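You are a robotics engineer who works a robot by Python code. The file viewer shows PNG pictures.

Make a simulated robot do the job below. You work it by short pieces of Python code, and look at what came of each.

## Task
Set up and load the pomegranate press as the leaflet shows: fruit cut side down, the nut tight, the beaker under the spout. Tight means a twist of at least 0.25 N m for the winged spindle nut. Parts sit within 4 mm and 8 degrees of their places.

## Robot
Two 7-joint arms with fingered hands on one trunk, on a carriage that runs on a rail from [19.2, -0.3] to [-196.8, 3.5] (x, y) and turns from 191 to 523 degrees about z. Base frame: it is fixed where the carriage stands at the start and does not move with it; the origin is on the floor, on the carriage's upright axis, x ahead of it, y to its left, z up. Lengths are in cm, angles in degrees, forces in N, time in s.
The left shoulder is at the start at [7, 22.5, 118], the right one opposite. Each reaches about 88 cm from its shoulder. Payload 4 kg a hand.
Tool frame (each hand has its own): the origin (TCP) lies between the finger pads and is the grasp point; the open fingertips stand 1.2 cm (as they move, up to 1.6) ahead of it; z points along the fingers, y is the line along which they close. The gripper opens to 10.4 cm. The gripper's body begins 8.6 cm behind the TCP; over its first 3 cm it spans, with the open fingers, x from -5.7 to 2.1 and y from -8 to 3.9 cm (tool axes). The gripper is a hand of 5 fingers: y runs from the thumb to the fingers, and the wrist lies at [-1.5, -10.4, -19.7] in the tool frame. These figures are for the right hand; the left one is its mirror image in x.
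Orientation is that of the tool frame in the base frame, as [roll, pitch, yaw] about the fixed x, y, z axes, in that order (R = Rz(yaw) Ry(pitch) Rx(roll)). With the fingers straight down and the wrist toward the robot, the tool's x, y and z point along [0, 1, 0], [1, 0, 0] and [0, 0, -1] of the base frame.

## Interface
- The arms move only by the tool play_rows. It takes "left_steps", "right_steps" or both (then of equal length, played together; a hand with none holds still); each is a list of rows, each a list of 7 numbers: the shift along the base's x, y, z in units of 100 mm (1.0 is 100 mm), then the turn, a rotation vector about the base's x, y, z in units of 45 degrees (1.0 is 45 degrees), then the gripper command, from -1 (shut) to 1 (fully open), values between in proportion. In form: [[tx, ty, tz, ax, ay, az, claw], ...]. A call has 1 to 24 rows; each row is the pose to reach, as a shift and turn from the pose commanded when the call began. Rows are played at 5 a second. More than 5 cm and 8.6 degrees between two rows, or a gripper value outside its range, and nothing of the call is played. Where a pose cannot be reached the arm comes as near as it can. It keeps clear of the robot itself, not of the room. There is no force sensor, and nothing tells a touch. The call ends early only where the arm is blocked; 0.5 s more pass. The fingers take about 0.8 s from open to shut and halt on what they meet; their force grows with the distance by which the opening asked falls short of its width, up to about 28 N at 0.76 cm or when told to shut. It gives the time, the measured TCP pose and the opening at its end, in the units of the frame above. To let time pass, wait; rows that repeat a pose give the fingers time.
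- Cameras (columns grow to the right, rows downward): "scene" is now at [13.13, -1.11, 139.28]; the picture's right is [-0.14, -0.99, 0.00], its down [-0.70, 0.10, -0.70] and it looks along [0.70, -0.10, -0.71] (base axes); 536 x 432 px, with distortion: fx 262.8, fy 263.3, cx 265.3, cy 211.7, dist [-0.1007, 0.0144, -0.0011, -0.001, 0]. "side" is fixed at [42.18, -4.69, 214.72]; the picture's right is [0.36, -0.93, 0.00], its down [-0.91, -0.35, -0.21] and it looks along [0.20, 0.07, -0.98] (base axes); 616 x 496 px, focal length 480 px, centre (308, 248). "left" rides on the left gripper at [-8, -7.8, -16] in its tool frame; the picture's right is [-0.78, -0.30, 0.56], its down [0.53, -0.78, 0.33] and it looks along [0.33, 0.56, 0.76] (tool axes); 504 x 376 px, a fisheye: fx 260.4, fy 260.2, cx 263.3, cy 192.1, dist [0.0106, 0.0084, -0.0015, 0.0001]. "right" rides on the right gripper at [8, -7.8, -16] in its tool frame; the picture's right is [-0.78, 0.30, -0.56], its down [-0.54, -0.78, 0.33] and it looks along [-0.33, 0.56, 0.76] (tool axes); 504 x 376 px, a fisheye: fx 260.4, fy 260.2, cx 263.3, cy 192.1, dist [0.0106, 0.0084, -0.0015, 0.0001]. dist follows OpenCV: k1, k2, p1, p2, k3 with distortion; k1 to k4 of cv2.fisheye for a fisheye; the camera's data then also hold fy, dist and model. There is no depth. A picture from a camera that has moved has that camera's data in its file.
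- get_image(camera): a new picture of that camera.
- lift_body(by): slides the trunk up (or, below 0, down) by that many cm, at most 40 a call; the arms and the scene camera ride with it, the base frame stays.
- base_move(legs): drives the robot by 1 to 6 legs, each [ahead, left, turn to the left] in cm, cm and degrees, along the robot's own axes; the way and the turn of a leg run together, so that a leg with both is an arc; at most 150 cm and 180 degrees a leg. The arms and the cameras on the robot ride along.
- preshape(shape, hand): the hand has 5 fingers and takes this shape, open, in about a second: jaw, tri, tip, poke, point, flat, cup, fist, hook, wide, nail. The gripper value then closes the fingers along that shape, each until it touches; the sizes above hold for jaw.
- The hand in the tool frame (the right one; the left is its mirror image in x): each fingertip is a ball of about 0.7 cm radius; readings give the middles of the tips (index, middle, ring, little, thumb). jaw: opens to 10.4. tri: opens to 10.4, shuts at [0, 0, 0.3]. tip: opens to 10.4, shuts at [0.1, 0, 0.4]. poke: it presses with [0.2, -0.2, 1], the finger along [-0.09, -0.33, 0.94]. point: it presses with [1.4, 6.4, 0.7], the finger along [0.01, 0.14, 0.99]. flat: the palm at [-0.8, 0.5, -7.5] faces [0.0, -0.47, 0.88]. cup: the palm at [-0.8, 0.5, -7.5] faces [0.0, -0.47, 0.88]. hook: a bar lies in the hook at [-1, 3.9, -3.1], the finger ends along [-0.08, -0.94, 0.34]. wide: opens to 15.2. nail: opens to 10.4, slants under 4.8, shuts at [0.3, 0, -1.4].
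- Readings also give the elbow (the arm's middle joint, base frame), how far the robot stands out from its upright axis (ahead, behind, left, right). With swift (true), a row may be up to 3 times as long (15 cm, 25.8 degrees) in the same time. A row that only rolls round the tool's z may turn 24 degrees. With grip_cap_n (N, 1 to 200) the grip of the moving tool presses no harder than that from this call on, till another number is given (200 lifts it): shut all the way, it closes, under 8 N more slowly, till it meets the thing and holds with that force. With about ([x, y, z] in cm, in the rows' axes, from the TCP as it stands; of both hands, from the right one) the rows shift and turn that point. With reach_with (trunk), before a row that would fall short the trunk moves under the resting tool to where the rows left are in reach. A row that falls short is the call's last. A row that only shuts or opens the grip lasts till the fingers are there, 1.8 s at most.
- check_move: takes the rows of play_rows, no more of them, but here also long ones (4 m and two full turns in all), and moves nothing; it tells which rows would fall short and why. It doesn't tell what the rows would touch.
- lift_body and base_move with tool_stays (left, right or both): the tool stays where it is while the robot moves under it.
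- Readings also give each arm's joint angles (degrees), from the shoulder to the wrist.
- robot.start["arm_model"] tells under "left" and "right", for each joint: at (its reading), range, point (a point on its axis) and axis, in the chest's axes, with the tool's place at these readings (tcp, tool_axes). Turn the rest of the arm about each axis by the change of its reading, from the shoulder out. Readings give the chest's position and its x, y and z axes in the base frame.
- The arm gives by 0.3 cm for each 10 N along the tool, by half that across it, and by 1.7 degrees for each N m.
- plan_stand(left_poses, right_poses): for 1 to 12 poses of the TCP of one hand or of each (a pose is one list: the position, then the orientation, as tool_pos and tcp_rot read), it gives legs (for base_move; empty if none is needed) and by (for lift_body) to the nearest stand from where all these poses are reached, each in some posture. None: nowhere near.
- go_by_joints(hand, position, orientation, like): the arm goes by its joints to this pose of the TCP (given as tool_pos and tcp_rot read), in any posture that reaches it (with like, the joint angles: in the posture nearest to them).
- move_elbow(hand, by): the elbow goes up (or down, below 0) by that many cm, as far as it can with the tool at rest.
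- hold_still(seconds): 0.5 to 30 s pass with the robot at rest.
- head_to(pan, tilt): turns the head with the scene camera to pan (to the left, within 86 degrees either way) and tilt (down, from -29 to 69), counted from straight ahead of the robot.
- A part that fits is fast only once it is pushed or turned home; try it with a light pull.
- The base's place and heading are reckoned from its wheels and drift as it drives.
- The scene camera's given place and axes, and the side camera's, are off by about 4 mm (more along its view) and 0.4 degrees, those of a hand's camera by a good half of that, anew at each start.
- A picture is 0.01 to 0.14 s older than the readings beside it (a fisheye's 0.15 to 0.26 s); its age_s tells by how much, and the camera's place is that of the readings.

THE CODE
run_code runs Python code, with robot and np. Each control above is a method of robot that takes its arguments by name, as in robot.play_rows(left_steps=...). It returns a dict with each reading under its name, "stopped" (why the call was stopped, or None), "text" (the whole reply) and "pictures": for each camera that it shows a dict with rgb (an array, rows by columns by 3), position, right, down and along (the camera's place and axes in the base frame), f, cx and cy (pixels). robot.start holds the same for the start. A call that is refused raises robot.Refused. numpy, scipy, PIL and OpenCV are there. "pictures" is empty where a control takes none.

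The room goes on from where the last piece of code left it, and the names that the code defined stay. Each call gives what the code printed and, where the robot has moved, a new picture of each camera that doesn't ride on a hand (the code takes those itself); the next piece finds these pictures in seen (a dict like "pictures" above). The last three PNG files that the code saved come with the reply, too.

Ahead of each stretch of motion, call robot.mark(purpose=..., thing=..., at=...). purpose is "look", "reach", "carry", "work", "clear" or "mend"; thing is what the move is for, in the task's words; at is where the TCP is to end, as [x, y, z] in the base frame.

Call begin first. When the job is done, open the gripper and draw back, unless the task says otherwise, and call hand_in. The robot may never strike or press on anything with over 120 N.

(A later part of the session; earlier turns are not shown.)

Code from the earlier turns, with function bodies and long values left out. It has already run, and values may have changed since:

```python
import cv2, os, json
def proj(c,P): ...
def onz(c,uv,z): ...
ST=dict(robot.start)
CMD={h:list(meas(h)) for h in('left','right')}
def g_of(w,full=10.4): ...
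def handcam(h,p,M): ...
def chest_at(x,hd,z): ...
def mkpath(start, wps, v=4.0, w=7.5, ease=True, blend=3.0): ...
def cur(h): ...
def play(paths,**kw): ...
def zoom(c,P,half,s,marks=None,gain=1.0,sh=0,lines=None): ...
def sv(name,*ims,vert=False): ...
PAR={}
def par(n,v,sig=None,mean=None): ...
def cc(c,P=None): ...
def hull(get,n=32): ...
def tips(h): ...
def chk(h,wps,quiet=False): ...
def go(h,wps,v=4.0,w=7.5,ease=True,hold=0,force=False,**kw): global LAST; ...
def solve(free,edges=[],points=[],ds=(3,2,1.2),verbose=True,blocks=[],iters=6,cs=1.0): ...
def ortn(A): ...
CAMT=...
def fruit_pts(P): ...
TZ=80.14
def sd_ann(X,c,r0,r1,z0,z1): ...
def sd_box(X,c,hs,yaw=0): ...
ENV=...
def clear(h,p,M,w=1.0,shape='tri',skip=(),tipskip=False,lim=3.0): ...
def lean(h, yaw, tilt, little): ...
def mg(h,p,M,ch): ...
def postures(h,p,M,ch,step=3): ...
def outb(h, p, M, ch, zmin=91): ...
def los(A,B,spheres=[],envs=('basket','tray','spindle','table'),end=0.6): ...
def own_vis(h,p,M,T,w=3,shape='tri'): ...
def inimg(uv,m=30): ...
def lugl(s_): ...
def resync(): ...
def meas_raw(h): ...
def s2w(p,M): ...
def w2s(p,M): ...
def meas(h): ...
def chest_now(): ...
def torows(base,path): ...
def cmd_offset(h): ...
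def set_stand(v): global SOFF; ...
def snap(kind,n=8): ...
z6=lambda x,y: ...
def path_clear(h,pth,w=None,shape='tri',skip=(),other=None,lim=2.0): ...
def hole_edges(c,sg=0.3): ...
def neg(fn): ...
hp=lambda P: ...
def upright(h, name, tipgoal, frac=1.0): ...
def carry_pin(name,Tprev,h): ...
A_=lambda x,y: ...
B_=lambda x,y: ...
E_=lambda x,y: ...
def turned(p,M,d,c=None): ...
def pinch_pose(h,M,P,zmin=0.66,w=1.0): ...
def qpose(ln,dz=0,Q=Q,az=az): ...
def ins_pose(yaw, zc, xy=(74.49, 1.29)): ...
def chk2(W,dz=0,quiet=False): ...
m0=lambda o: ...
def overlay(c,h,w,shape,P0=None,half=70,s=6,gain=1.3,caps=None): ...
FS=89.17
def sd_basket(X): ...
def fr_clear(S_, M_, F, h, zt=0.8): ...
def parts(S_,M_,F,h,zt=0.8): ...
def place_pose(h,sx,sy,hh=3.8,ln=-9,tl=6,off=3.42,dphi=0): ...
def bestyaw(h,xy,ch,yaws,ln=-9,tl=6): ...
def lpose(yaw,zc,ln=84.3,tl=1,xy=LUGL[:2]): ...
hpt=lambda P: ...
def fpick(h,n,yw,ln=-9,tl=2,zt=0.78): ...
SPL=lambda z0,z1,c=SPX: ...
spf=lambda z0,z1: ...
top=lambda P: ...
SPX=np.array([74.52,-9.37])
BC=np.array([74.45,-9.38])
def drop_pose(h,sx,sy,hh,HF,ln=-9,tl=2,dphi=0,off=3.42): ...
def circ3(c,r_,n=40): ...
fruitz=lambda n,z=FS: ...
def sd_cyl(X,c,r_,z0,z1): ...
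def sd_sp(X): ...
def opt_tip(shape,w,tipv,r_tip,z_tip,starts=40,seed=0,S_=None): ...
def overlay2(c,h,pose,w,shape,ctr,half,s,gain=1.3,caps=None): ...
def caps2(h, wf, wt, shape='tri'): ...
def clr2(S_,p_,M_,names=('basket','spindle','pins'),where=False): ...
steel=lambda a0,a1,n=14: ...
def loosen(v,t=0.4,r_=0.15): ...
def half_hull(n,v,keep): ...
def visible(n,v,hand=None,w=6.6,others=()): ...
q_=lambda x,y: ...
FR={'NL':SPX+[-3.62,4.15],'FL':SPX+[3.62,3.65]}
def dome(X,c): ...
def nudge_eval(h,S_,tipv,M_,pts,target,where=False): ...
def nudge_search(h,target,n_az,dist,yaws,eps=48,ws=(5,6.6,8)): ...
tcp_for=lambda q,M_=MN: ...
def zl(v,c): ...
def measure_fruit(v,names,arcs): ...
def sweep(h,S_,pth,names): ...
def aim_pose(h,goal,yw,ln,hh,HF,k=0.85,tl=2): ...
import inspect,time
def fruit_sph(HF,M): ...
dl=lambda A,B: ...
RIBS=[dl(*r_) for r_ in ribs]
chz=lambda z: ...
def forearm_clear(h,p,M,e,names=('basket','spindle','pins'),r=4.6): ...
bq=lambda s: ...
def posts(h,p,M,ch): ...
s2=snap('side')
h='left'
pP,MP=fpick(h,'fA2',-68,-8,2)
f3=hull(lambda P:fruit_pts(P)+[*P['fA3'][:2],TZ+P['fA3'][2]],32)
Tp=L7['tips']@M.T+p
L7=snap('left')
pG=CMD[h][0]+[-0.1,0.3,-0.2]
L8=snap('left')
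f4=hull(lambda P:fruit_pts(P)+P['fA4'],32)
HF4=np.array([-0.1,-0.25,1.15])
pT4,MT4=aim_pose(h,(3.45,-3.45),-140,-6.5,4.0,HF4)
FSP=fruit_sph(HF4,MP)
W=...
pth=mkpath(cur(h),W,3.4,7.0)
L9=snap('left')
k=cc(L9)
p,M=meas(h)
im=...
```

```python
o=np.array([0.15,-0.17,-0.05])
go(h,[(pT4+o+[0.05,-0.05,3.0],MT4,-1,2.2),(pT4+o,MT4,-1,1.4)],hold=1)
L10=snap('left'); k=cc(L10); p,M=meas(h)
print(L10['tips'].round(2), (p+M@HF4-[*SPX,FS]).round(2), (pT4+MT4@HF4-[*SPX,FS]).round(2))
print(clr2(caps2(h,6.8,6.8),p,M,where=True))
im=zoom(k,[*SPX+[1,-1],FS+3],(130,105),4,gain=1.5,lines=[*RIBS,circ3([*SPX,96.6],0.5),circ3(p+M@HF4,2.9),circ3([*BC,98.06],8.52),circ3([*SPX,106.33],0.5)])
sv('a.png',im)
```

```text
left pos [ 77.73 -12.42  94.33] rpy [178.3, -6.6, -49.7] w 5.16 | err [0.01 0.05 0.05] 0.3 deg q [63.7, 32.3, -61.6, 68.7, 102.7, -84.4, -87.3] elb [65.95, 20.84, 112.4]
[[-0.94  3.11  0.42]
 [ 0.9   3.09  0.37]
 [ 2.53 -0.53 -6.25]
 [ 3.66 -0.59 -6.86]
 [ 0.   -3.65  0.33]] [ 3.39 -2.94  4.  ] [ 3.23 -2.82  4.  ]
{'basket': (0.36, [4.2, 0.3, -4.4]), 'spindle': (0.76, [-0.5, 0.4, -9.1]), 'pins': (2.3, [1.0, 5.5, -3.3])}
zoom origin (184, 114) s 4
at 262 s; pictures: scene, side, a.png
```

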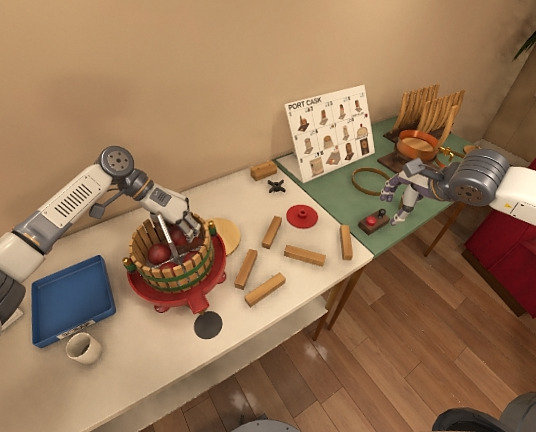

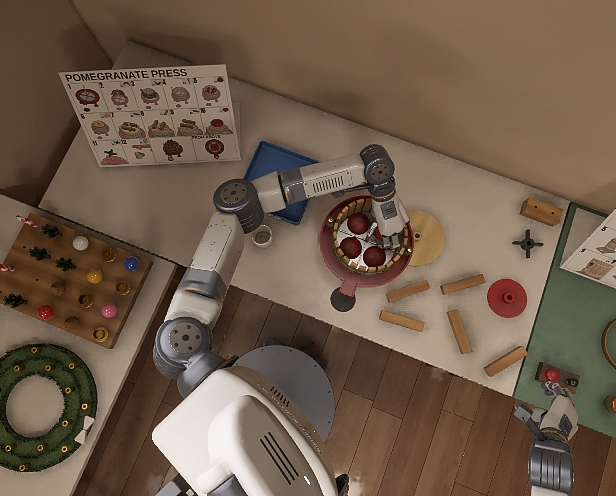

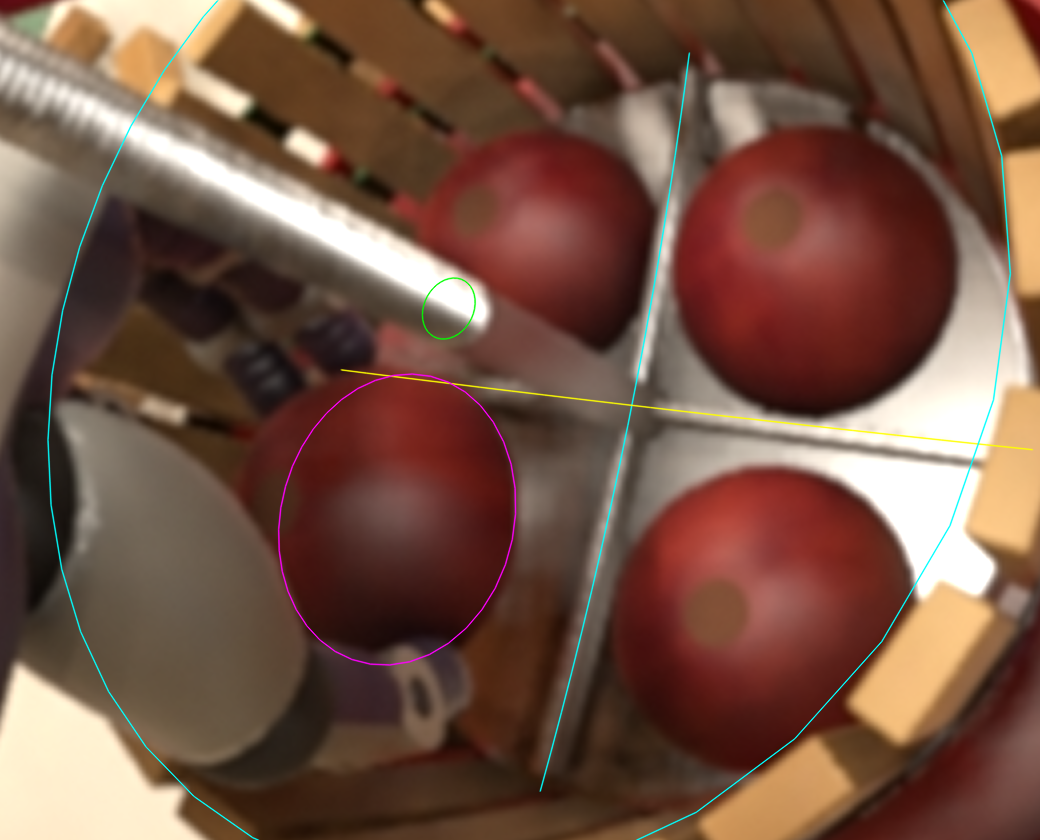

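```python
pR=CMD[h][0]+[-0.02,0.17,-0.03]
pth=[(pR,MT4,-1),(pR,MT4,-1),(pR,MT4,g_of(6.7)),(pR,MT4,g_of(6.7)),(pR,MT4,g_of(6.7))]
play({h:pth})
L11=snap('left'); k=cc(L11); p,M=meas(h); print(L11['tips'].round(2))
Q4=[(-1,-1),(-1,1),(1,1),(1,-1)]
im=zoom(k,[*SPX+[1,-1],FS+3],(130,105),4,gain=1.5,lines=[*RIBS]+[circ3([*SPX+3.45*np.array(s_),FS+0.24],2.9) for s_ in Q4],marks=[[*SPX+3.45*np.array(s_),FS+3.05] for s_ in Q4])
sv('a.png',im)
```

```text
left pos [ 77.77 -12.31  94.39] rpy [178.3, -6.6, -49.7] w 6.59 | err [ 0.07 -0.01  0.14] 0.3 deg q [63.7, 32.6, -61.5, 69.0, 102.8, -84.5, -87.3] elb [65.86, 20.88, 112.36]
[[-0.9   3.95  0.39]
 [ 0.88  4.18  0.36]
 [ 2.47 -0.6  -5.82]
 [ 3.57 -0.77 -6.26]
 [ 0.03 -4.13  0.3 ]]
zoom origin (183, 114) s 4
at 264 s; pictures: scene, side, a.png
```

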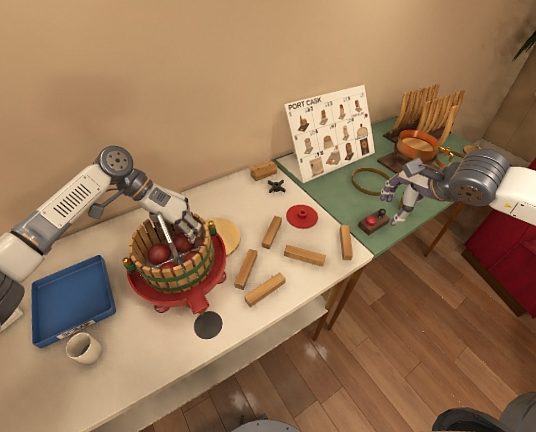

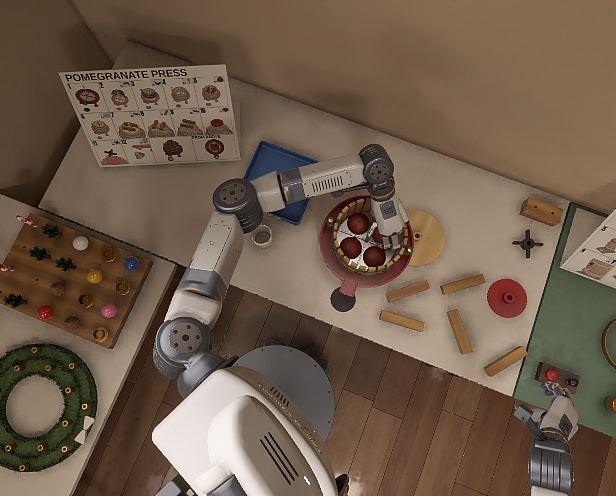

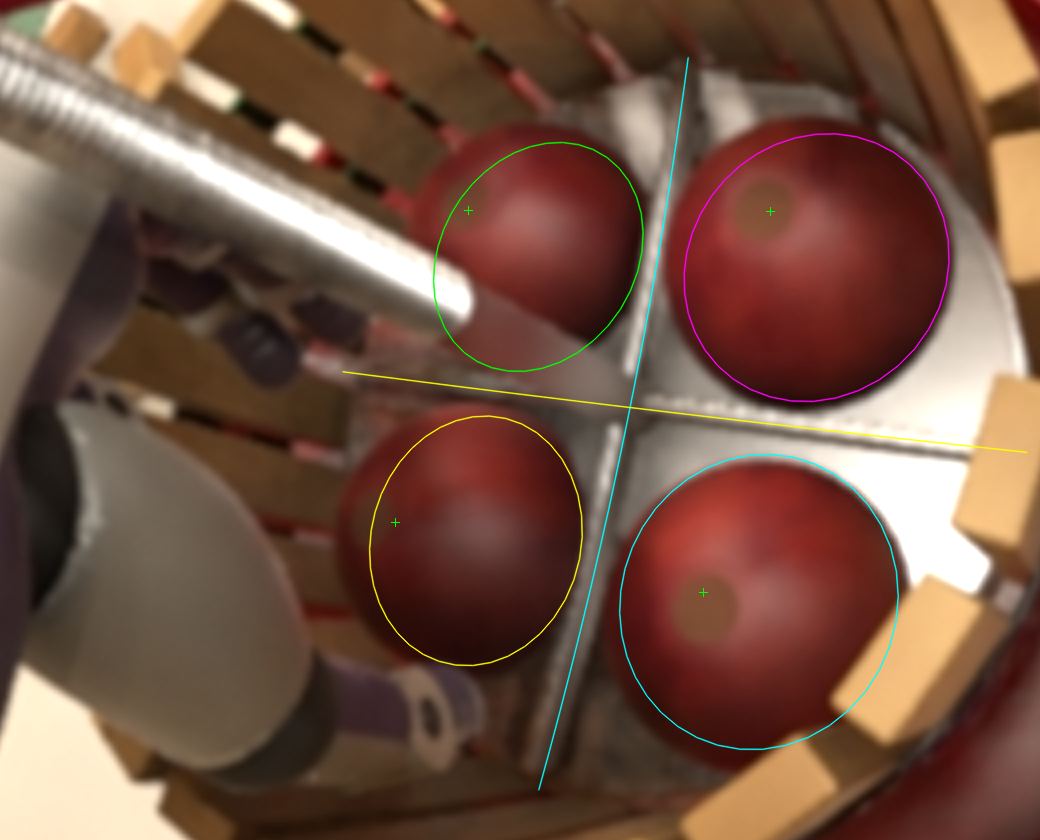

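```python
FR['FR']=SPX+[3.45,-3.5]; FR['FL']=SPX+[3.78,3.65]
for az in(34,):
  for eps in(50,57):
    q0,res=nudge_search('left','FL',az,0.55,(-165,-155,-146,-135,-125),eps=eps,ws=(6.6,8))
    print(az,eps,q0.round(2))
    for r_ in res[:8]: print(r_)
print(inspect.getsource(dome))
```

```text
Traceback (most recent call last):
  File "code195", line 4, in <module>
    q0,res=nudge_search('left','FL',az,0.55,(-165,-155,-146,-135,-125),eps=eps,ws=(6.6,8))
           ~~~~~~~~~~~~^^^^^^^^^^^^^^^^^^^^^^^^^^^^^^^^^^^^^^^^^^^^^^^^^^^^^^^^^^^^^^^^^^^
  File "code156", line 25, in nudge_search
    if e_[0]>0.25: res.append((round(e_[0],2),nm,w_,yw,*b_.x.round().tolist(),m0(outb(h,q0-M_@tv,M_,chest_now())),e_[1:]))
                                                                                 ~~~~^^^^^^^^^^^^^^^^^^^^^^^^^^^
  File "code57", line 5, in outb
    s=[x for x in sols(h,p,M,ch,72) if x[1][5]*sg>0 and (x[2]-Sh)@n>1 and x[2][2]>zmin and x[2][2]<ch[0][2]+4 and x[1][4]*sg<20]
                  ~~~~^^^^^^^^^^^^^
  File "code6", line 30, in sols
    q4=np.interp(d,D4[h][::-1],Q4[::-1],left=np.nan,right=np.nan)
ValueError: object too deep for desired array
at 264 s; pictures: none, as the robot has not moved
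```

```python
import linecache
QD=[(-1,-1),(-1,1),(1,1),(1,-1)]
Q4=np.linspace(8,144,200)
for az in(34,):
  for eps in(50,57):
    q0,res=nudge_search('left','FL',az,0.55,(-165,-155,-146,-135,-125),eps=eps,ws=(6.6,8))
    print(az,eps,q0.round(2))
    for r_ in res[:8]: print(r_)
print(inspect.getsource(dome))
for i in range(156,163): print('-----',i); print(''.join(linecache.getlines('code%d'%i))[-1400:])
```

```text
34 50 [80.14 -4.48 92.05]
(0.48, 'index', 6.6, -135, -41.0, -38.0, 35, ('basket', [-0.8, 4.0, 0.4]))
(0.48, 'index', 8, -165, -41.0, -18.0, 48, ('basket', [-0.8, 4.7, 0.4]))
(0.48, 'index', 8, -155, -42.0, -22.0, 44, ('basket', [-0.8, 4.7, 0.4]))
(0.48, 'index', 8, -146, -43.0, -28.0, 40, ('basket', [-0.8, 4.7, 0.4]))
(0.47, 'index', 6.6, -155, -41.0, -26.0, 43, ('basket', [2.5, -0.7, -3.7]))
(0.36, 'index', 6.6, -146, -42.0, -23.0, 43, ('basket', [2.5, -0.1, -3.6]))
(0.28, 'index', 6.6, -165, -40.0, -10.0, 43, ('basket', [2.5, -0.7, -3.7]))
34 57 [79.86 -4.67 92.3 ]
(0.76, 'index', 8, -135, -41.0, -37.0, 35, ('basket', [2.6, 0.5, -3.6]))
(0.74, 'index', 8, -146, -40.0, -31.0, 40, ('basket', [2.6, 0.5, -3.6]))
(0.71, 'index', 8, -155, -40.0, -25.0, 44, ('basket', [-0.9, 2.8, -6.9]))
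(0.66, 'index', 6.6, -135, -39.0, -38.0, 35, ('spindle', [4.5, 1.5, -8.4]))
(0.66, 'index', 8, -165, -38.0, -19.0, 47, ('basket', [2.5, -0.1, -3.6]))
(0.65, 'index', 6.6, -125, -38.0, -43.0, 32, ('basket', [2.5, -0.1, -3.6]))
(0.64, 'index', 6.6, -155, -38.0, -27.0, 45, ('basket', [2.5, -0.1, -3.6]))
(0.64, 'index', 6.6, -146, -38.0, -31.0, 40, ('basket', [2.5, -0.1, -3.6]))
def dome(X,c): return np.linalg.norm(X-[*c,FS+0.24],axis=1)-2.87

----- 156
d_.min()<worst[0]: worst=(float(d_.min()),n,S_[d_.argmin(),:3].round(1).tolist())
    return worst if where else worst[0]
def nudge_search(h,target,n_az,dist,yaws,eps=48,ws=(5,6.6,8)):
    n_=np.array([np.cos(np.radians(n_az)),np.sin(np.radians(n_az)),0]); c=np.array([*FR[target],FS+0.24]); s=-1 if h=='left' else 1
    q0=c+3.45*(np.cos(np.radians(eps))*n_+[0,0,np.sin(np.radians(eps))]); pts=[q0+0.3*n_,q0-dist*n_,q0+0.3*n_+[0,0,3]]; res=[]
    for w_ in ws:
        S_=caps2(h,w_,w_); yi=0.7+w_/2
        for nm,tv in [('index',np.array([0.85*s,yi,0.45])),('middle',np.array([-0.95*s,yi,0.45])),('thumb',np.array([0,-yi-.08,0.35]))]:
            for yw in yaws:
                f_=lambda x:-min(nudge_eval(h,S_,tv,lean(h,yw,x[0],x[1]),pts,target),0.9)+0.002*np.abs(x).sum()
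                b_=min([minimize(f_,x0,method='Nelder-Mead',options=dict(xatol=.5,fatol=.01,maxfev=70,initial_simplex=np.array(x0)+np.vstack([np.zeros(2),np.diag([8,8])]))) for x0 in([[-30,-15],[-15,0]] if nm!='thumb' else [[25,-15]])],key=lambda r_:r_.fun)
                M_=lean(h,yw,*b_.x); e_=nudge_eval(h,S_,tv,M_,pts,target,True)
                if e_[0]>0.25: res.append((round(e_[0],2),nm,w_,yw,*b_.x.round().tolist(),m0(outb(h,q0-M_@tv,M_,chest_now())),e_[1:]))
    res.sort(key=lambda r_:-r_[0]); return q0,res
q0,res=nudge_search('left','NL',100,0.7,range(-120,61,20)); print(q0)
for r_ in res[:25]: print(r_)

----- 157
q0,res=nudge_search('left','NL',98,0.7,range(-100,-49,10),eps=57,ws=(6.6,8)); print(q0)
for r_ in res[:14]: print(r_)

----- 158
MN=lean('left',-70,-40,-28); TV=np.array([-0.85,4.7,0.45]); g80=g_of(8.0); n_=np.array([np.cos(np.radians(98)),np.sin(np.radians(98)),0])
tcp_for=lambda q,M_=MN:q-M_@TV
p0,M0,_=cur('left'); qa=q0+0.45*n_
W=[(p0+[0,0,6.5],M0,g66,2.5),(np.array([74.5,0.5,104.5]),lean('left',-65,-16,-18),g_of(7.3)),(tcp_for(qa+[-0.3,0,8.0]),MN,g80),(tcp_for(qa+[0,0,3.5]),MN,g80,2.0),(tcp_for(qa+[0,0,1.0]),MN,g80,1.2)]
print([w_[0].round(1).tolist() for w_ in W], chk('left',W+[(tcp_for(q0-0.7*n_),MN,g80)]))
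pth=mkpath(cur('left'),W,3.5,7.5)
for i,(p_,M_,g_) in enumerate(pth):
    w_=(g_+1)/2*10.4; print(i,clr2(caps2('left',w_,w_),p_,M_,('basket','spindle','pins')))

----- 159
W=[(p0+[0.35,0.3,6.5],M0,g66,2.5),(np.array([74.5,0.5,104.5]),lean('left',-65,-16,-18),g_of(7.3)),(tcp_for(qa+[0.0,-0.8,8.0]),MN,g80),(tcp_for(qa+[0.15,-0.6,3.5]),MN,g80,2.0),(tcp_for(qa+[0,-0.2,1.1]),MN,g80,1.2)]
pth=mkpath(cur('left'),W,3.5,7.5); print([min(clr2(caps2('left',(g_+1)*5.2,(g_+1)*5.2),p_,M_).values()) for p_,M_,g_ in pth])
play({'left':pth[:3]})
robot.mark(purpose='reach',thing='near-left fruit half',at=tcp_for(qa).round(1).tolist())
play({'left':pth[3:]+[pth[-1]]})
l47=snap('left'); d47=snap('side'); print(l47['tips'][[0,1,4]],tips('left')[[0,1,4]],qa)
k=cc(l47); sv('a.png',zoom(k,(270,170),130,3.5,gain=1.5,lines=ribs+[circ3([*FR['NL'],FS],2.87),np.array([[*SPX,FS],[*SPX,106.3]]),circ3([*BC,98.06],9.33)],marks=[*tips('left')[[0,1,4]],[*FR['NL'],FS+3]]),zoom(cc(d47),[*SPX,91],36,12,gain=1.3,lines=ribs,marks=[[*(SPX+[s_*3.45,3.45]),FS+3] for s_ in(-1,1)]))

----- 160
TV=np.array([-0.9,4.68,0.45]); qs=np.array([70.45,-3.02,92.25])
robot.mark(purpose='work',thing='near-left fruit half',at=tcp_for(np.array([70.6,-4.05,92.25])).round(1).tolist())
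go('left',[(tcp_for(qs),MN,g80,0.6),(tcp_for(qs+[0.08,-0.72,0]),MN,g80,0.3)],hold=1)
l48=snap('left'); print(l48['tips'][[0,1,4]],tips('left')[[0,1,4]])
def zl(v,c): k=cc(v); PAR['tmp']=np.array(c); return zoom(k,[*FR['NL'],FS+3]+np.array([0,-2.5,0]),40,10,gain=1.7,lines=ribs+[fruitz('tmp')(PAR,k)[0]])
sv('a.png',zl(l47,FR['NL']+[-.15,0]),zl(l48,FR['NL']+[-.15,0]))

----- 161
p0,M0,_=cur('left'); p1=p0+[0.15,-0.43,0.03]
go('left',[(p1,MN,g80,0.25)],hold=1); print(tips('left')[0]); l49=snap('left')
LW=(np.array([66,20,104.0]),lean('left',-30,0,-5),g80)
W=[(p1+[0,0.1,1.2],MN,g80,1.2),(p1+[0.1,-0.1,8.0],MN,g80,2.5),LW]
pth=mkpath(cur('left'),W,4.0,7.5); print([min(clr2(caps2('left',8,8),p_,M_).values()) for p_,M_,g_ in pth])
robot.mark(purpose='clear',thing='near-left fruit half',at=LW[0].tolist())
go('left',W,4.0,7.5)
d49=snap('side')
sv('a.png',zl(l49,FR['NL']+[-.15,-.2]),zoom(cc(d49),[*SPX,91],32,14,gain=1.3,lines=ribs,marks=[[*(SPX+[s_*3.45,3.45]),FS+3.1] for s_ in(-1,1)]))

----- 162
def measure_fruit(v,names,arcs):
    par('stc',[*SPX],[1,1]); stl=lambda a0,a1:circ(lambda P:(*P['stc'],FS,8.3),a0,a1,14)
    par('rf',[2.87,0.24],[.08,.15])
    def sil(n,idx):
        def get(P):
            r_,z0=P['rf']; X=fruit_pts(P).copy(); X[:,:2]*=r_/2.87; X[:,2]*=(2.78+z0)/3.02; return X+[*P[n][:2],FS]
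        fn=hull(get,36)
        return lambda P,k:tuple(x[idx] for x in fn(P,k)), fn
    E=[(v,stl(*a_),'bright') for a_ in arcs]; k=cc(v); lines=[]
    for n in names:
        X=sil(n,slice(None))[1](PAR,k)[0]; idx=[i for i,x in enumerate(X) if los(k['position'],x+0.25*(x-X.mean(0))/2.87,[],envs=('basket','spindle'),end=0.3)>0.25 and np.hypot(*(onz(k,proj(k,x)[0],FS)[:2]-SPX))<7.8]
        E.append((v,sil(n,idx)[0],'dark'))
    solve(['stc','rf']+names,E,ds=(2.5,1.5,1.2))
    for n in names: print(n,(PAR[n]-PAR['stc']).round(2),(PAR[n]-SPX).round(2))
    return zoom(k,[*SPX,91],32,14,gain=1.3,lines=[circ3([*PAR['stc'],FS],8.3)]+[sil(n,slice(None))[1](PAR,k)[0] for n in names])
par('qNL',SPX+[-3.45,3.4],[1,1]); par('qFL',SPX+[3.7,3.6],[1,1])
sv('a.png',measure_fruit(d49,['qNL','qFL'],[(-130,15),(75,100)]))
at 264 s; pictures: none, as the robot has not moved
```

```python
h='left'; MN=lean(h,-150,-40,-28); TV=np.array([-0.9,4.68,0.45]); g80=g_of(8.0); n_=np.array([np.cos(np.radians(34)),np.sin(np.radians(34)),0])
tcp_for=lambda q,M_=MN:q-M_@TV
p0,M0,g0=cur(h); qa=q0+0.35*n_
W=[(p0+[0.25,-0.2,6.5],M0,g0,2.5),(np.array([81.5,-8.0,104.5]),lean(h,-145,-16,-16),g_of(7.3)),(tcp_for(qa+[-0.6,-0.4,8.0]),MN,g80),(tcp_for(qa+[-0.4,-0.3,3.5]),MN,g80,2.0),(tcp_for(qa+[-0.1,-0.05,1.0]),MN,g80,1.2)]
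print([w_[0].round(1).tolist() for w_ in W], chk(h,W+[(tcp_for(q0-0.7*n_),MN,g80)]))
pth=mkpath(cur(h),W,3.5,7.5)
for i,(p_,M_,g_) in enumerate(pth):
    w_=(g_+1)/2*10.4; print(i,clr2(caps2(h,w_,w_),p_,M_,('basket','spindle','pins','hoop')))
```

```text
every row is in reach
[[77.9, -12.5, 100.8], [81.5, -8.0, 104.5], [82.5, -3.8, 103.9], [82.7, -3.7, 99.4], [83.0, -3.5, 96.9]] True
0 {'basket': 0.95, 'spindle': 0.73, 'pins': 2.58, 'hoop': 1.31}
1 {'basket': 1.18, 'spindle': 0.89, 'pins': 3.09, 'hoop': 2.03}
2 {'basket': 1.83, 'spindle': 1.78, 'pins': 4.13, 'hoop': 3.93}
3 {'basket': 3.06, 'spindle': 1.31, 'pins': 5.99, 'hoop': 5.5}
4 {'basket': 4.76, 'spindle': 0.4, 'pins': 8.02, 'hoop': 7.01}
5 {'basket': 5.69, 'spindle': 0.41, 'pins': 9.98, 'hoop': 7.75}
6 {'basket': 5.49, 'spindle': 0.51, 'pins': 10.31, 'hoop': 7.47}
7 {'basket': 4.63, 'spindle': 0.33, 'pins': 9.15, 'hoop': 6.51}
8 {'basket': 3.46, 'spindle': 1.0, 'pins': 8.02, 'hoop': 5.45}
9 {'basket': 2.19, 'spindle': 1.83, 'pins': 6.91, 'hoop': 4.31}
10 {'basket': 1.06, 'spindle': 1.51, 'pins': 5.82, 'hoop': 2.64}
11 {'basket': 0.93, 'spindle': 1.07, 'pins': 4.85, 'hoop': 1.2}
12 {'basket': 0.78, 'spindle': 1.22, 'pins': 4.14, 'hoop': 0.83}
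13 {'basket': 0.6, 'spindle': 1.4, 'pins': 3.55, 'hoop': 0.65}
14 {'basket': 0.51, 'spindle': 1.48, 'pins': 3.26, 'hoop': 0.56}
at 264 s; pictures: scene, side
```

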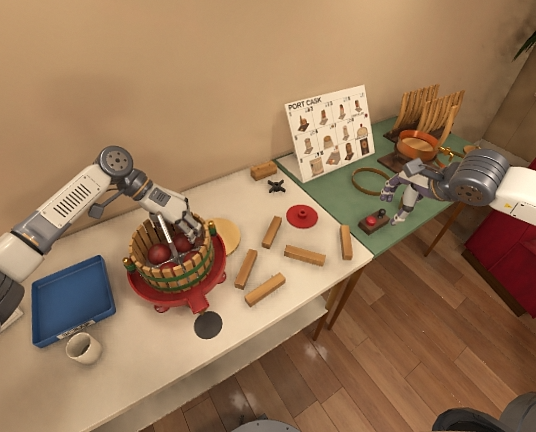

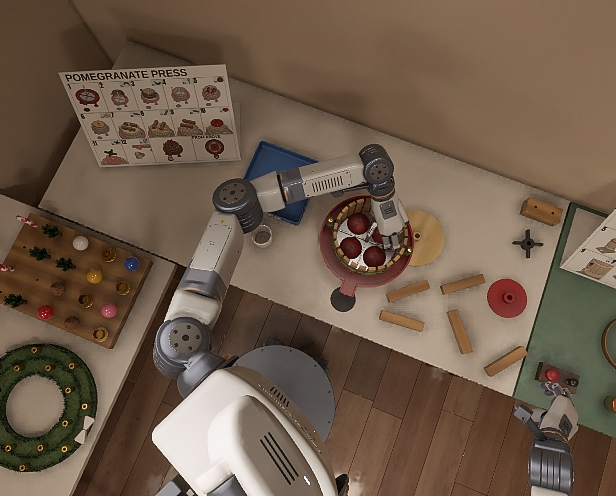

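```python
W=[(p0+[0.3,-0.25,6.3],M0,g0,2.5),(np.array([83.2,-8.0,103.5]),lean(h,-145,-16,-16),g_of(7.3)),(tcp_for(qa+[0.7,0.3,8.2]),MN,g80),(tcp_for(qa+[-0.45,-0.3,3.8]),MN,g80,2.0),(tcp_for(qa+[-0.3,-0.2,0.9]),MN,g80,1.2)]
pth=mkpath(cur(h),W,3.5,7.5)
cl=[clr2(caps2(h,(g_+1)*5.2,(g_+1)*5.2),p_,M_,('basket','spindle','hoop')) for p_,M_,g_ in pth]; print([min(c_.values()) for c_ in cl])
assert min(min(c_.values()) for c_ in cl)>0.55 and chk(h,W)
robot.mark(purpose='clear',thing='fruit half',at=W[0][0].round(1).tolist())
play({h:pth[:3]})
robot.mark(purpose='reach',thing='far-left fruit half',at=tcp_for(qa).round(1).tolist())
play({h:pth[3:]+[pth[-1]]})
L12=snap('left'); s3=snap('side'); print(L12['tips'][[0,1,4]],tips('left')[[0,1,4]],qa)
k=cc(L12); sv('a.png',zoom(k,(270,170),130,3.5,gain=1.5,lines=RIBS+[circ3([*FR['FL'],FS],2.87),np.linspace([*SPX,FS],[*SPX,106.3]),circ3([*BC,98.06],9.33)],marks=[*tips('left')[[0,1,4]],[*FR['FL'],FS+3]]))
```

```text
[0.75, 0.94, 1.74, 1.24, 1.13, 2.02, 1.89, 1.95, 2.29, 1.33, 0.37, 0.84, 0.87, 0.8, 0.76]
Traceback (most recent call last):
  File "code199", line 4, in <module>
    assert min(min(c_.values()) for c_ in cl)>0.55 and chk(h,W)
           ^^^^^^^^^^^^^^^^^^^^^^^^^^^^^^^^^^^^^^^^^^^^^^^^^^^^
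AssertionError
at 264 s; pictures: none, as the robot has not moved
```

```python
W=[(p0+[0.3,-0.25,6.3],M0,g0,2.5),(np.array([83.2,-8.0,103.5]),lean(h,-145,-16,-16),g_of(7.3)),(tcp_for(qa+[0.3,0.0,9.0]),MN,g80),(tcp_for(qa+[-0.6,-0.45,6.0]),MN,g80,2.2),(tcp_for(qa+[-0.45,-0.3,3.5]),MN,g80,2.0),(tcp_for(qa+[-0.3,-0.2,0.9]),MN,g80,1.2)]
pth=mkpath(cur(h),W,3.5,7.5)
cl=[clr2(caps2(h,(g_+1)*5.2,(g_+1)*5.2),p_,M_,('basket','spindle','hoop')) for p_,M_,g_ in pth]; print([min(c_.values()) for c_ in cl])
assert min(min(c_.values()) for c_ in cl)>0.55 and chk(h,W)
robot.mark(purpose='clear',thing='fruit half',at=W[0][0].round(1).tolist())
play({h:pth[:3]})
robot.mark(purpose='reach',thing='far-left fruit half',at=tcp_for(qa).round(1).tolist())
play({h:pth[3:]+[pth[-1]]})
L12=snap('left'); s3=snap('side'); print(L12['tips'][[0,1,4]],tips('left')[[0,1,4]],qa)
k=cc(L12); sv('a.png',zoom(k,(270,170),130,3.5,gain=1.5,lines=RIBS+[circ3([*FR['FL'],FS],2.87),np.linspace([*SPX,FS],[*SPX,106.3]),circ3([*BC,98.06],9.33)],marks=[*tips('left')[[0,1,4]],[*FR['FL'],FS+3]]))
```

```text
[0.75, 0.94, 1.76, 1.21, 1.16, 2.03, 1.75, 1.71, 2.35, 2.06, 1.07, 1.0, 0.88, 0.8, 0.76]
every row is in reach
left pos [ 78.26 -12.2  100.45] rpy [179.0, -7.0, -50.4] w 6.6 | err [0.05 0.13 0.15] 0.3 deg q [69.4, 33.3, -60.7, 70.7, 104.8, -88.9, -83.5] elb [66.93, 20.91, 115.2]
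left pos [82.84 -3.77 97.03] rpy [-136.4, -21.3, -78.7] w 7.87 | err [ 0.06 -0.12  0.19] 0.3 deg q [64.6, 51.4, -68.6, 101.8, 70.6, -72.4, -94.7] elb [63.95, 31.05, 115.64]
[[-0.9   4.65  0.33]
 [ 0.92  4.73  0.35]
 [ 0.01 -4.77  0.35]] [[79.85 -4.79 93.49]
 [80.14 -6.49 94.09]
 [86.25 -1.97 99.86]] [80.15 -4.47 92.3 ]
zoom origin (140, 40) s 3.5
at 268 s; pictures: scene, side, a.png
```

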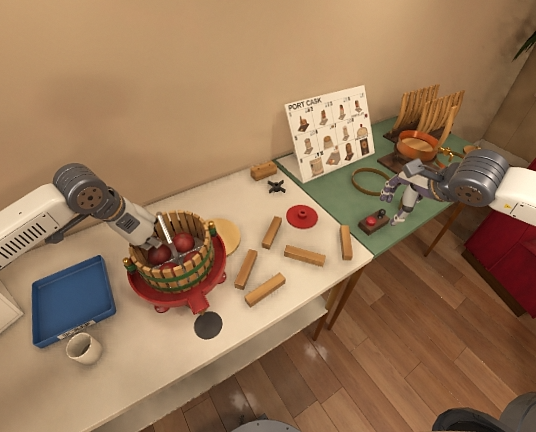

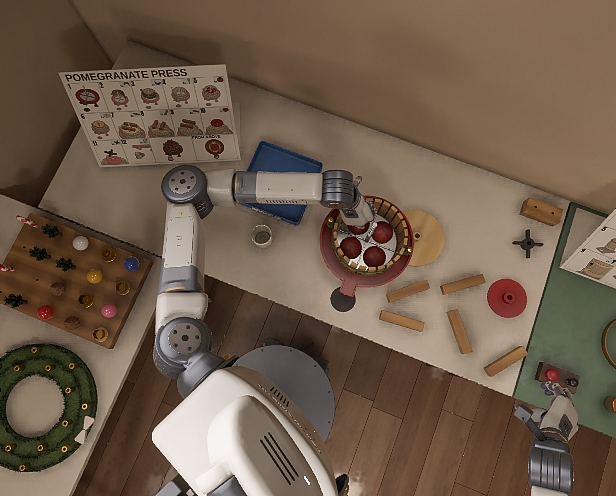

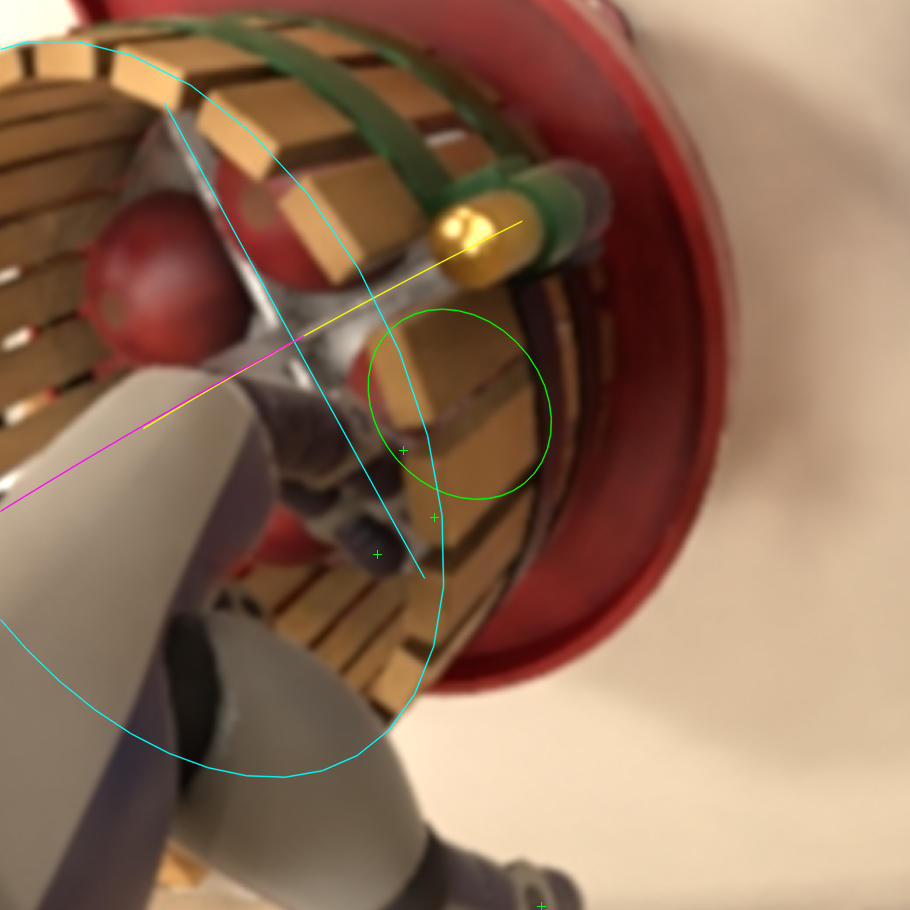

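```python
L12=snap('left'); c3=snap('scene'); k=cc(L12)
sv('a.png',zoom(k,(230,130),(125,100),4.2,gain=1.4,lines=RIBS+[circ3([*FR['FL'],FS],2.87),circ3([*FR['NR'],FS],2.87),circ3([*BC,98.06],9.33),circ3([*BC,98.06],8.52),circ3([*SPX,90.24],12.6)],marks=[*tips('left')[[0,1,4]],[*FR['FL'],FS+3],[*FR['NR'],FS+3],[*FR['NL'],FS+3],[74.57,1.2,97.2]]))
k=cc(c3); sv('b.png',zoom(k,[*SPX,93],(40,32),12,gain=1.4,marks=[*tips('left')[[0,1]],[*FR['FL'],FS+3],[*FR['FR'],FS+3]]))
```

```text
zoom origin (105, 30) s 4.2
zoom origin (134, 219) s 12
at 268 s; pictures: a.png, b.png
```

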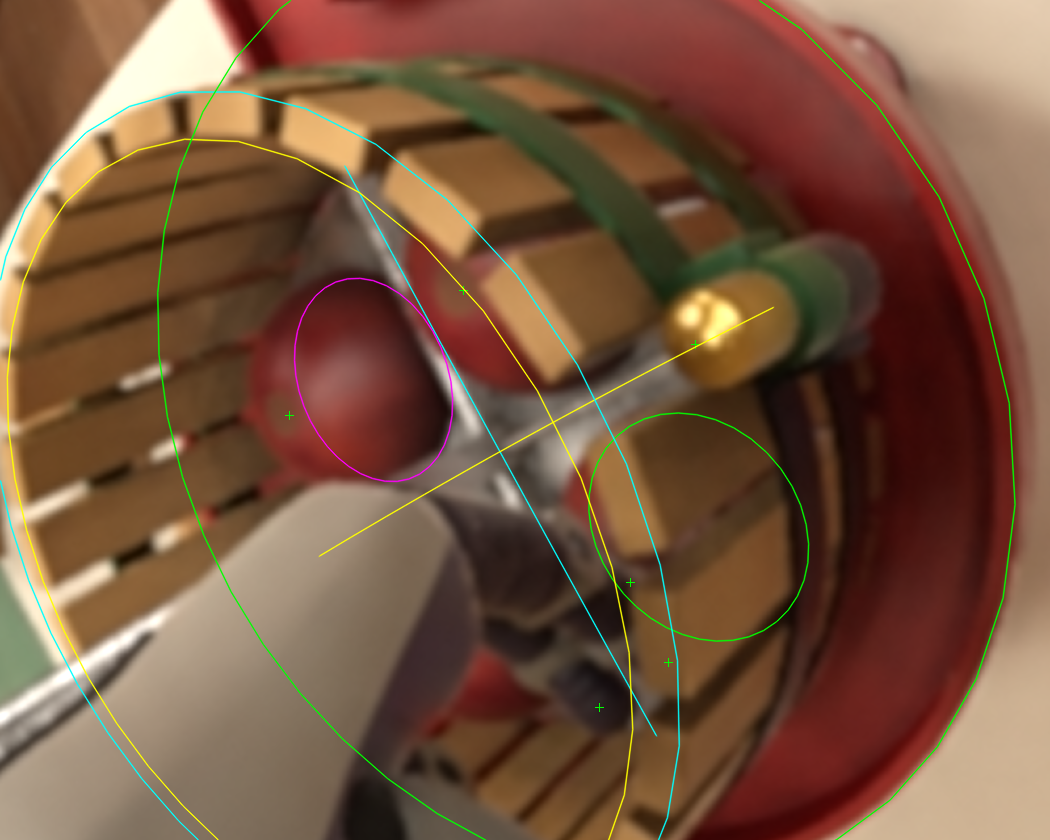

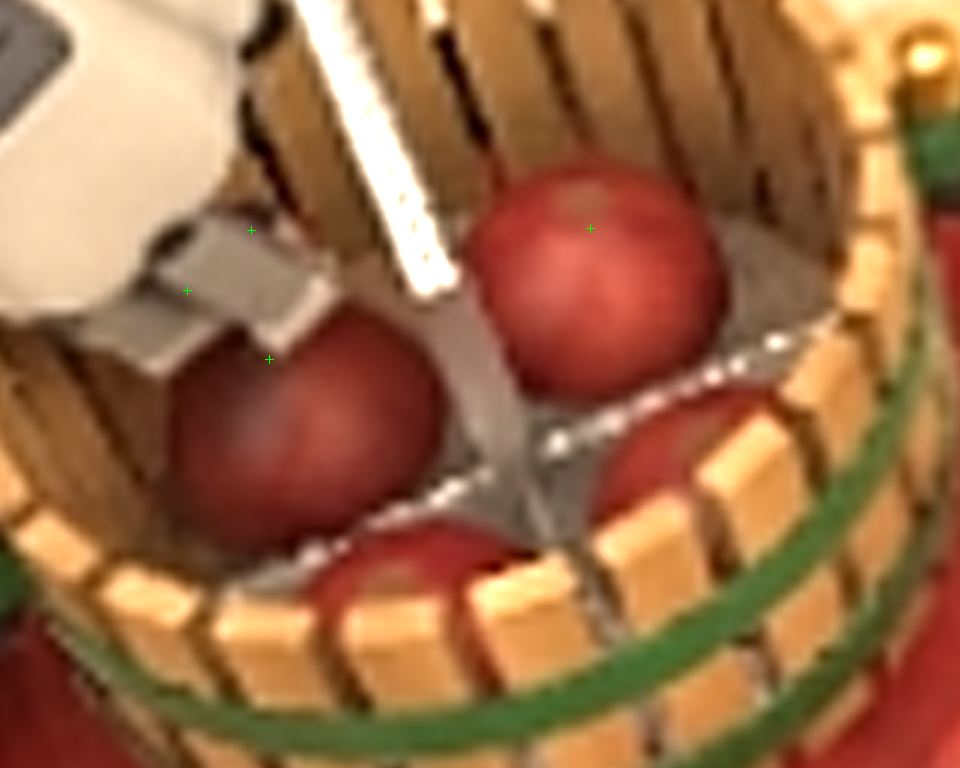

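```python
p0,M0,_=cur(h); d1=np.array([0.24,0.08,-1.19]); d2=d1-0.68*n_
robot.mark(purpose='work',thing='far-left fruit half',at=(p0+d2).round(1).tolist())
go(h,[(p0+d1,MN,g80,0.6),(p0+d2,MN,g80,0.3)],hold=1)
L13=snap('left'); c4=snap('scene'); print(tips('left')[[0,1]],L13['tips'][0])
def both(va,vb,ctr,half,s,gain=1.5):
    return [zoom(cc(v),ctr,half,s,gain=gain,marks=[[*FR['FL'],FS+3],[*FR['NL'],FS+3],[*FR['NR'],FS+3]],lines=RIBS+[circ3([*FR['FL'],FS+.24],2.87)]) for v in(va,vb)]
sv('a.png',*both(L12,L13,[*SPX+[1.5,1.5],FS+1],32,9)); sv('b.png',*both(c3,c4,[*FR['FL'],FS+1],20,14))
```

```text
left pos [82.55 -3.86 95.83] rpy [-136.3, -21.4, -78.8] w 7.89 | err [0.09 0.09 0.18] 0.4 deg q [65.0, 51.6, -70.7, 102.1, 70.2, -70.6, -93.9] elb [64.3, 31.65, 115.68]
[[79.77 -4.89 92.38]
 [79.85 -6.58 92.89]] [-0.82  4.46  0.42]
zoom origin (206, 114) s 9
zoom origin (202, 121) s 9
zoom origin (138, 233) s 14
zoom origin (138, 233) s 14
at 269 s; pictures: scene, side, a.png, b.png
```

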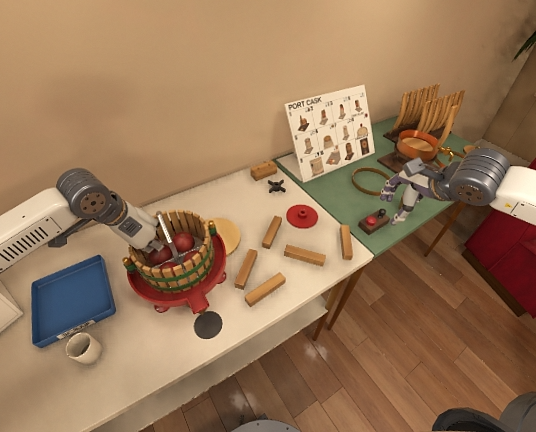

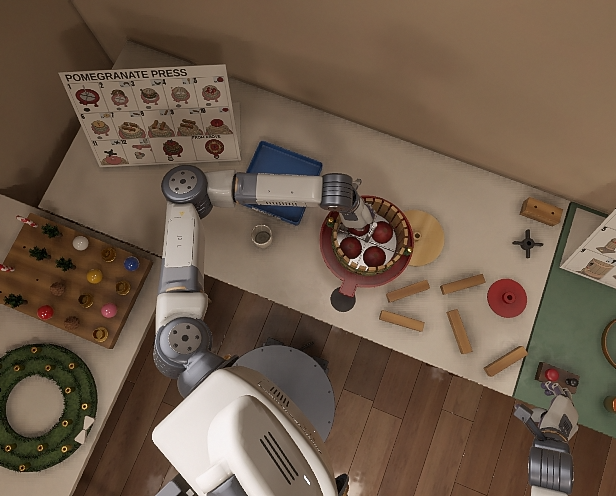

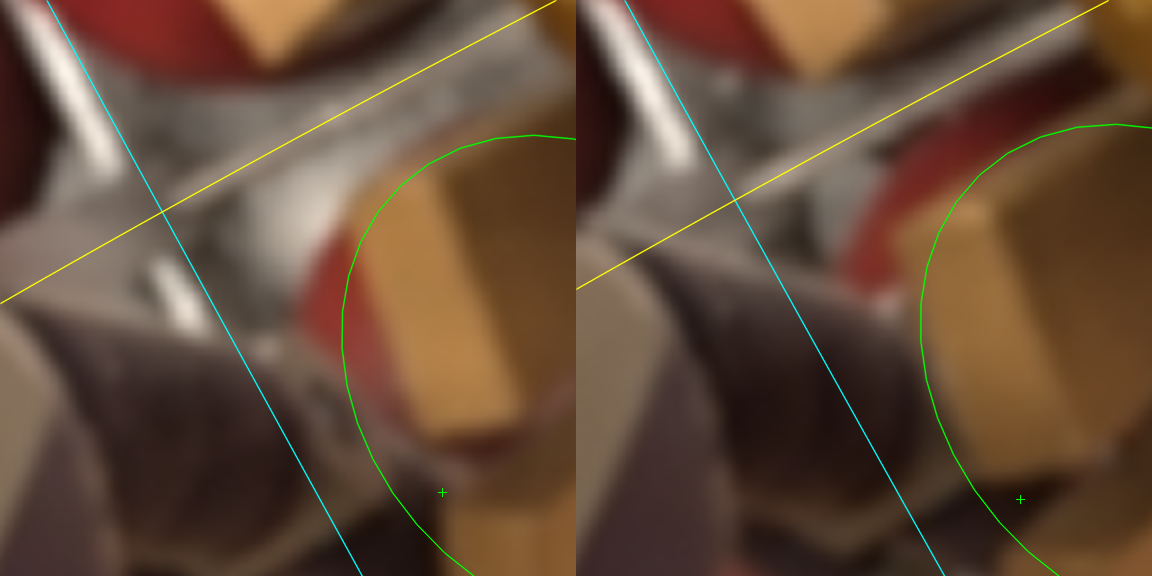

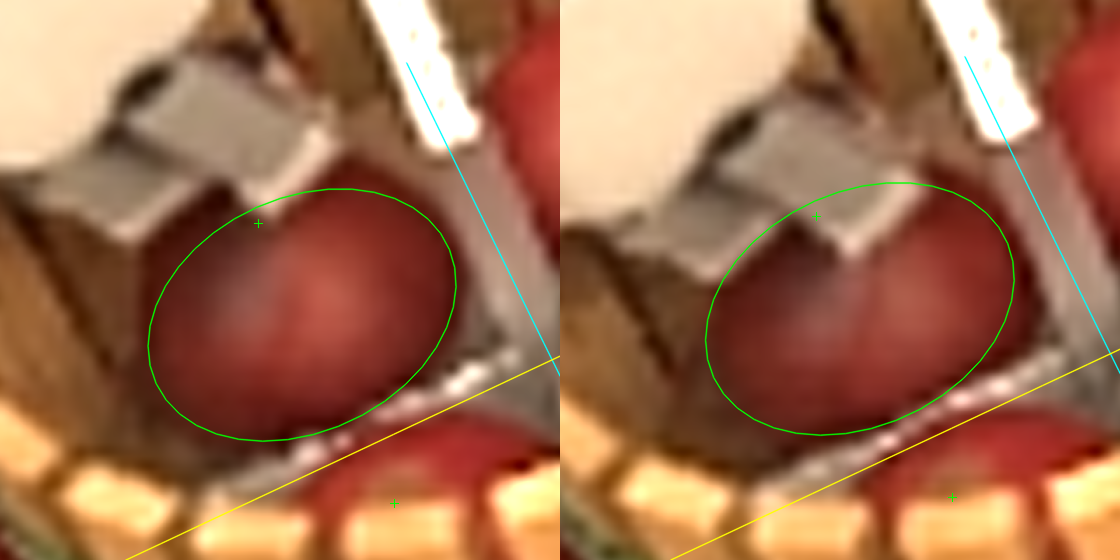

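```python
k=cc(s2)
print([onz(k,np.array(uv),z).round(1).tolist() for uv,z in[((241,160),80.5),((100,167),80.5),((226,65),108),((59,72),108)]])
for pos,yw,tl,ln in[((80,17,96),-20,40,0),((80,16,96),-30,40,0),((79,16,95),-25,35,-5)]:
    M=lean(h,yw,tl,ln); p=np.array(pos,float); k=handcam(h,p,M)
    print(pos,k['position'].round(1),proj(k,[*SPX,106.33]).round(),proj(k,[*SPX,98]).round(),[m0(outb(h,p,M,chest_at(18.6,hd,124))) for hd in(-25,-10,3)],clr2(caps2(h,8,8),p,M,('basket','pins','beaker','tray')))
```

```text
[[86.9, 33.3, 80.5], [70.0, 71.7, 80.5], [99.5, 38.5, 108.0], [83.1, 76.4, 108.0]]
(80, 17, 96) [ 62.   15.  103.2] [[448. -50.]] [[499.  33.]] [19, 26, 35] {'basket': 15.83, 'pins': 14.82, 'beaker': 8.19, 'tray': 14.52}
(80, 16, 96) [ 61.9  17.2 103.2] [[415. -27.]] [[462.  46.]] [23, 30, 39] {'basket': 14.27, 'pins': 13.48, 'beaker': 8.41, 'tray': 13.69}
(79, 16, 95) [ 61.3  13.9 103. ] [[404. -69.]] [[463.  10.]] [17, 24, 33] {'basket': 14.12, 'pins': 12.92, 'beaker': 6.94, 'tray': 12.9}
at 269 s; pictures: none, as the robot has not moved
```

```python
TIP=np.array([*SPX,106.33]); res=[]
S6=caps2(h,8,8)
for yw in(-90,-75,-60,-45,-30):
  for tl in(35,45,55,65):
    for ln in(-20,-10,0,10,20):
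      M=lean(h,yw,tl,ln)
      for az in(95,110,125):
        for D in(22,27):
          cam=TIP+[D*np.cos(np.radians(az)),D*np.sin(np.radians(az)),-1.5]; p=cam-M@CAMT[h][0]
          uv,D_,gap,k=own_vis(h,p,M,TIP,8)
          if not inimg(uv,45) or gap<4: continue
          X=S6[:,:3]@M.T+p; cl=min((np.hypot(*(X[:,:2]-SPX).T)-S6[:,3]).min()-9.3,(ENV['beaker'](X)-S6[:,3]).min(),(ENV['pins'](X)-S6[:,3]).min())
          if cl<5: continue
          mm=[m0(outb(h,p,M,chest_at(18.6,hd,124))) for hd in(-25,3)]
          if None in mm: continue
          res.append((min(mm),mm,yw,tl,ln,az,D,p.round(1).tolist(),uv.round().tolist(),round(cl,1)))
res.sort(key=lambda r_:-r_[0])
for r_ in res[:20]: print(r_)
```

```text
(45, [52, 45], -45, 45, 20, 95, 27, [86.4, 6.2, 97.8], [423.0, 60.0], np.float64(8.5))
(44, [51, 44], -75, 45, -10, 95, 27, [86.5, 5.1, 100.2], [361.0, 45.0], np.float64(6.3))
(44, [54, 44], -60, 45, 10, 95, 27, [85.4, 4.8, 98.2], [379.0, 58.0], np.float64(6.0))
(42, [49, 42], -75, 55, -20, 95, 27, [88.5, 6.8, 104.2], [416.0, 52.0], np.float64(9.2))
(42, [52, 42], -45, 45, 20, 95, 22, [86.8, 1.2, 97.8], [422.0, 57.0], np.float64(6.0))
(41, [51, 41], -60, 55, 0, 95, 27, [87.9, 6.3, 102.0], [425.0, 67.0], np.float64(9.0))
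(40, [48, 40], -75, 55, -20, 95, 22, [88.9, 1.9, 104.2], [413.0, 49.0], np.float64(6.3))
(40, [52, 40], -75, 55, -10, 95, 27, [86.7, 4.6, 103.0], [394.0, 81.0], np.float64(6.3))
(40, [50, 40], -60, 55, 0, 95, 22, [88.3, 1.3, 102.0], [423.0, 64.0], np.float64(6.4))
(40, [52, 40], -45, 55, 20, 95, 27, [87.1, 5.5, 101.0], [437.0, 96.0], np.float64(8.5))
(39, [52, 39], -60, 55, 10, 95, 27, [85.8, 4.0, 101.4], [400.0, 97.0], np.float64(5.9))
(37, [49, 37], -75, 65, -20, 95, 27, [88.5, 6.9, 106.7], [452.0, 87.0], np.float64(9.6))
(37, [49, 37], -75, 65, -10, 95, 27, [86.7, 4.5, 105.8], [425.0, 118.0], np.float64(6.6))
(37, [49, 37], -60, 65, 0, 95, 27, [88.0, 6.1, 105.1], [451.0, 105.0], np.float64(9.1))
(37, [52, 37], -45, 55, 20, 95, 22, [87.5, 0.5, 101.0], [435.0, 93.0], np.float64(6.1))
(36, [48, 36], -60, 65, 10, 95, 27, [86.0, 3.8, 104.7], [422.0, 136.0], np.float64(6.0))
(36, [36, 42], -45, 65, 10, 110, 27, [82.2, 6.3, 104.7], [422.0, 136.0], np.float64(6.0))
(36, [36, 49], -30, 55, 20, 110, 22, [84.5, 3.6, 101.0], [435.0, 93.0], np.float64(6.1))
(36, [36, 40], -30, 65, 20, 110, 22, [84.8, 3.4, 104.4], [450.0, 129.0], np.float64(6.0))
(35, [49, 35], -75, 65, -20, 95, 22, [88.9, 2.0, 106.7], [449.0, 84.0], np.float64(6.6))
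at 269 s; pictures: none, as the robot has not moved
```

```python
LW=(np.array([87.9,7.0,102.0]),lean(h,-60,55,0),g80)
p1,_,_=cur(h)
W=[(p1+[0.15,0.1,1.2],MN,g80,1.2),(p1+[0.0,0.0,6.5],MN,g80,2.5),(p1+[2.2,1.6,10.0],MN,g80,2.8),(np.array([88.0,3.5,105.0]),lean(h,-115,-8,-18),g80),LW]
pth=mkpath(cur(h),W,4.0,7.8); cl=[min(clr2(caps2(h,8,8),p_,M_).values()) for p_,M_,g_ in pth]; print(cl,[m0(outb(h,x[0],x[1],chest_now())) for x in pth])
assert min(cl)>0.5
robot.mark(purpose='clear',thing='far-left fruit half',at=LW[0].tolist())
go(h,W,4.0,7.8)
s4=snap('side'); c5=snap('scene')
sv('a.png',zoom(cc(s4),[*SPX,91],32,14,gain=1.3,marks=[[*SPX+[0,-0.1]+3.45*np.array(s_),FS+3.05] for s_ in QD]))
L14=snap('left'); sv('b.png',cv2.resize(L14['rgb'],None,fx=2,fy=2,interpolation=cv2.INTER_CUBIC))
```

```text
[0.88, 0.94, 0.89, 1.06, 2.51, 3.47, 3.76, 4.16, 4.66, 5.25, 5.94, 6.67, 7.08, 7.44, 7.85, 8.31, 8.81, 9.34, 9.91, 10.49, 11.09, 11.7, 12.01] [41, 41, 40, 40, 42, 45, 48, 47, 48, 49, 50, 48, 49, 50, 51, 52, 53, 54, 55, 54, 53, 53, 52]
left pos [ 88.11   7.01 102.16] rpy [125.1, 0.1, 30.0] w 7.97 | err [0.21 0.01 0.16] 0.1 deg q [4.3, 57.9, -7.0, 91.1, 153.8, -30.2, -95.4] elb [49.64, 41.44, 106.72]
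zoom origin (335, 207) s 14
at 274 s; pictures: scene, side, a.png, b.png
```

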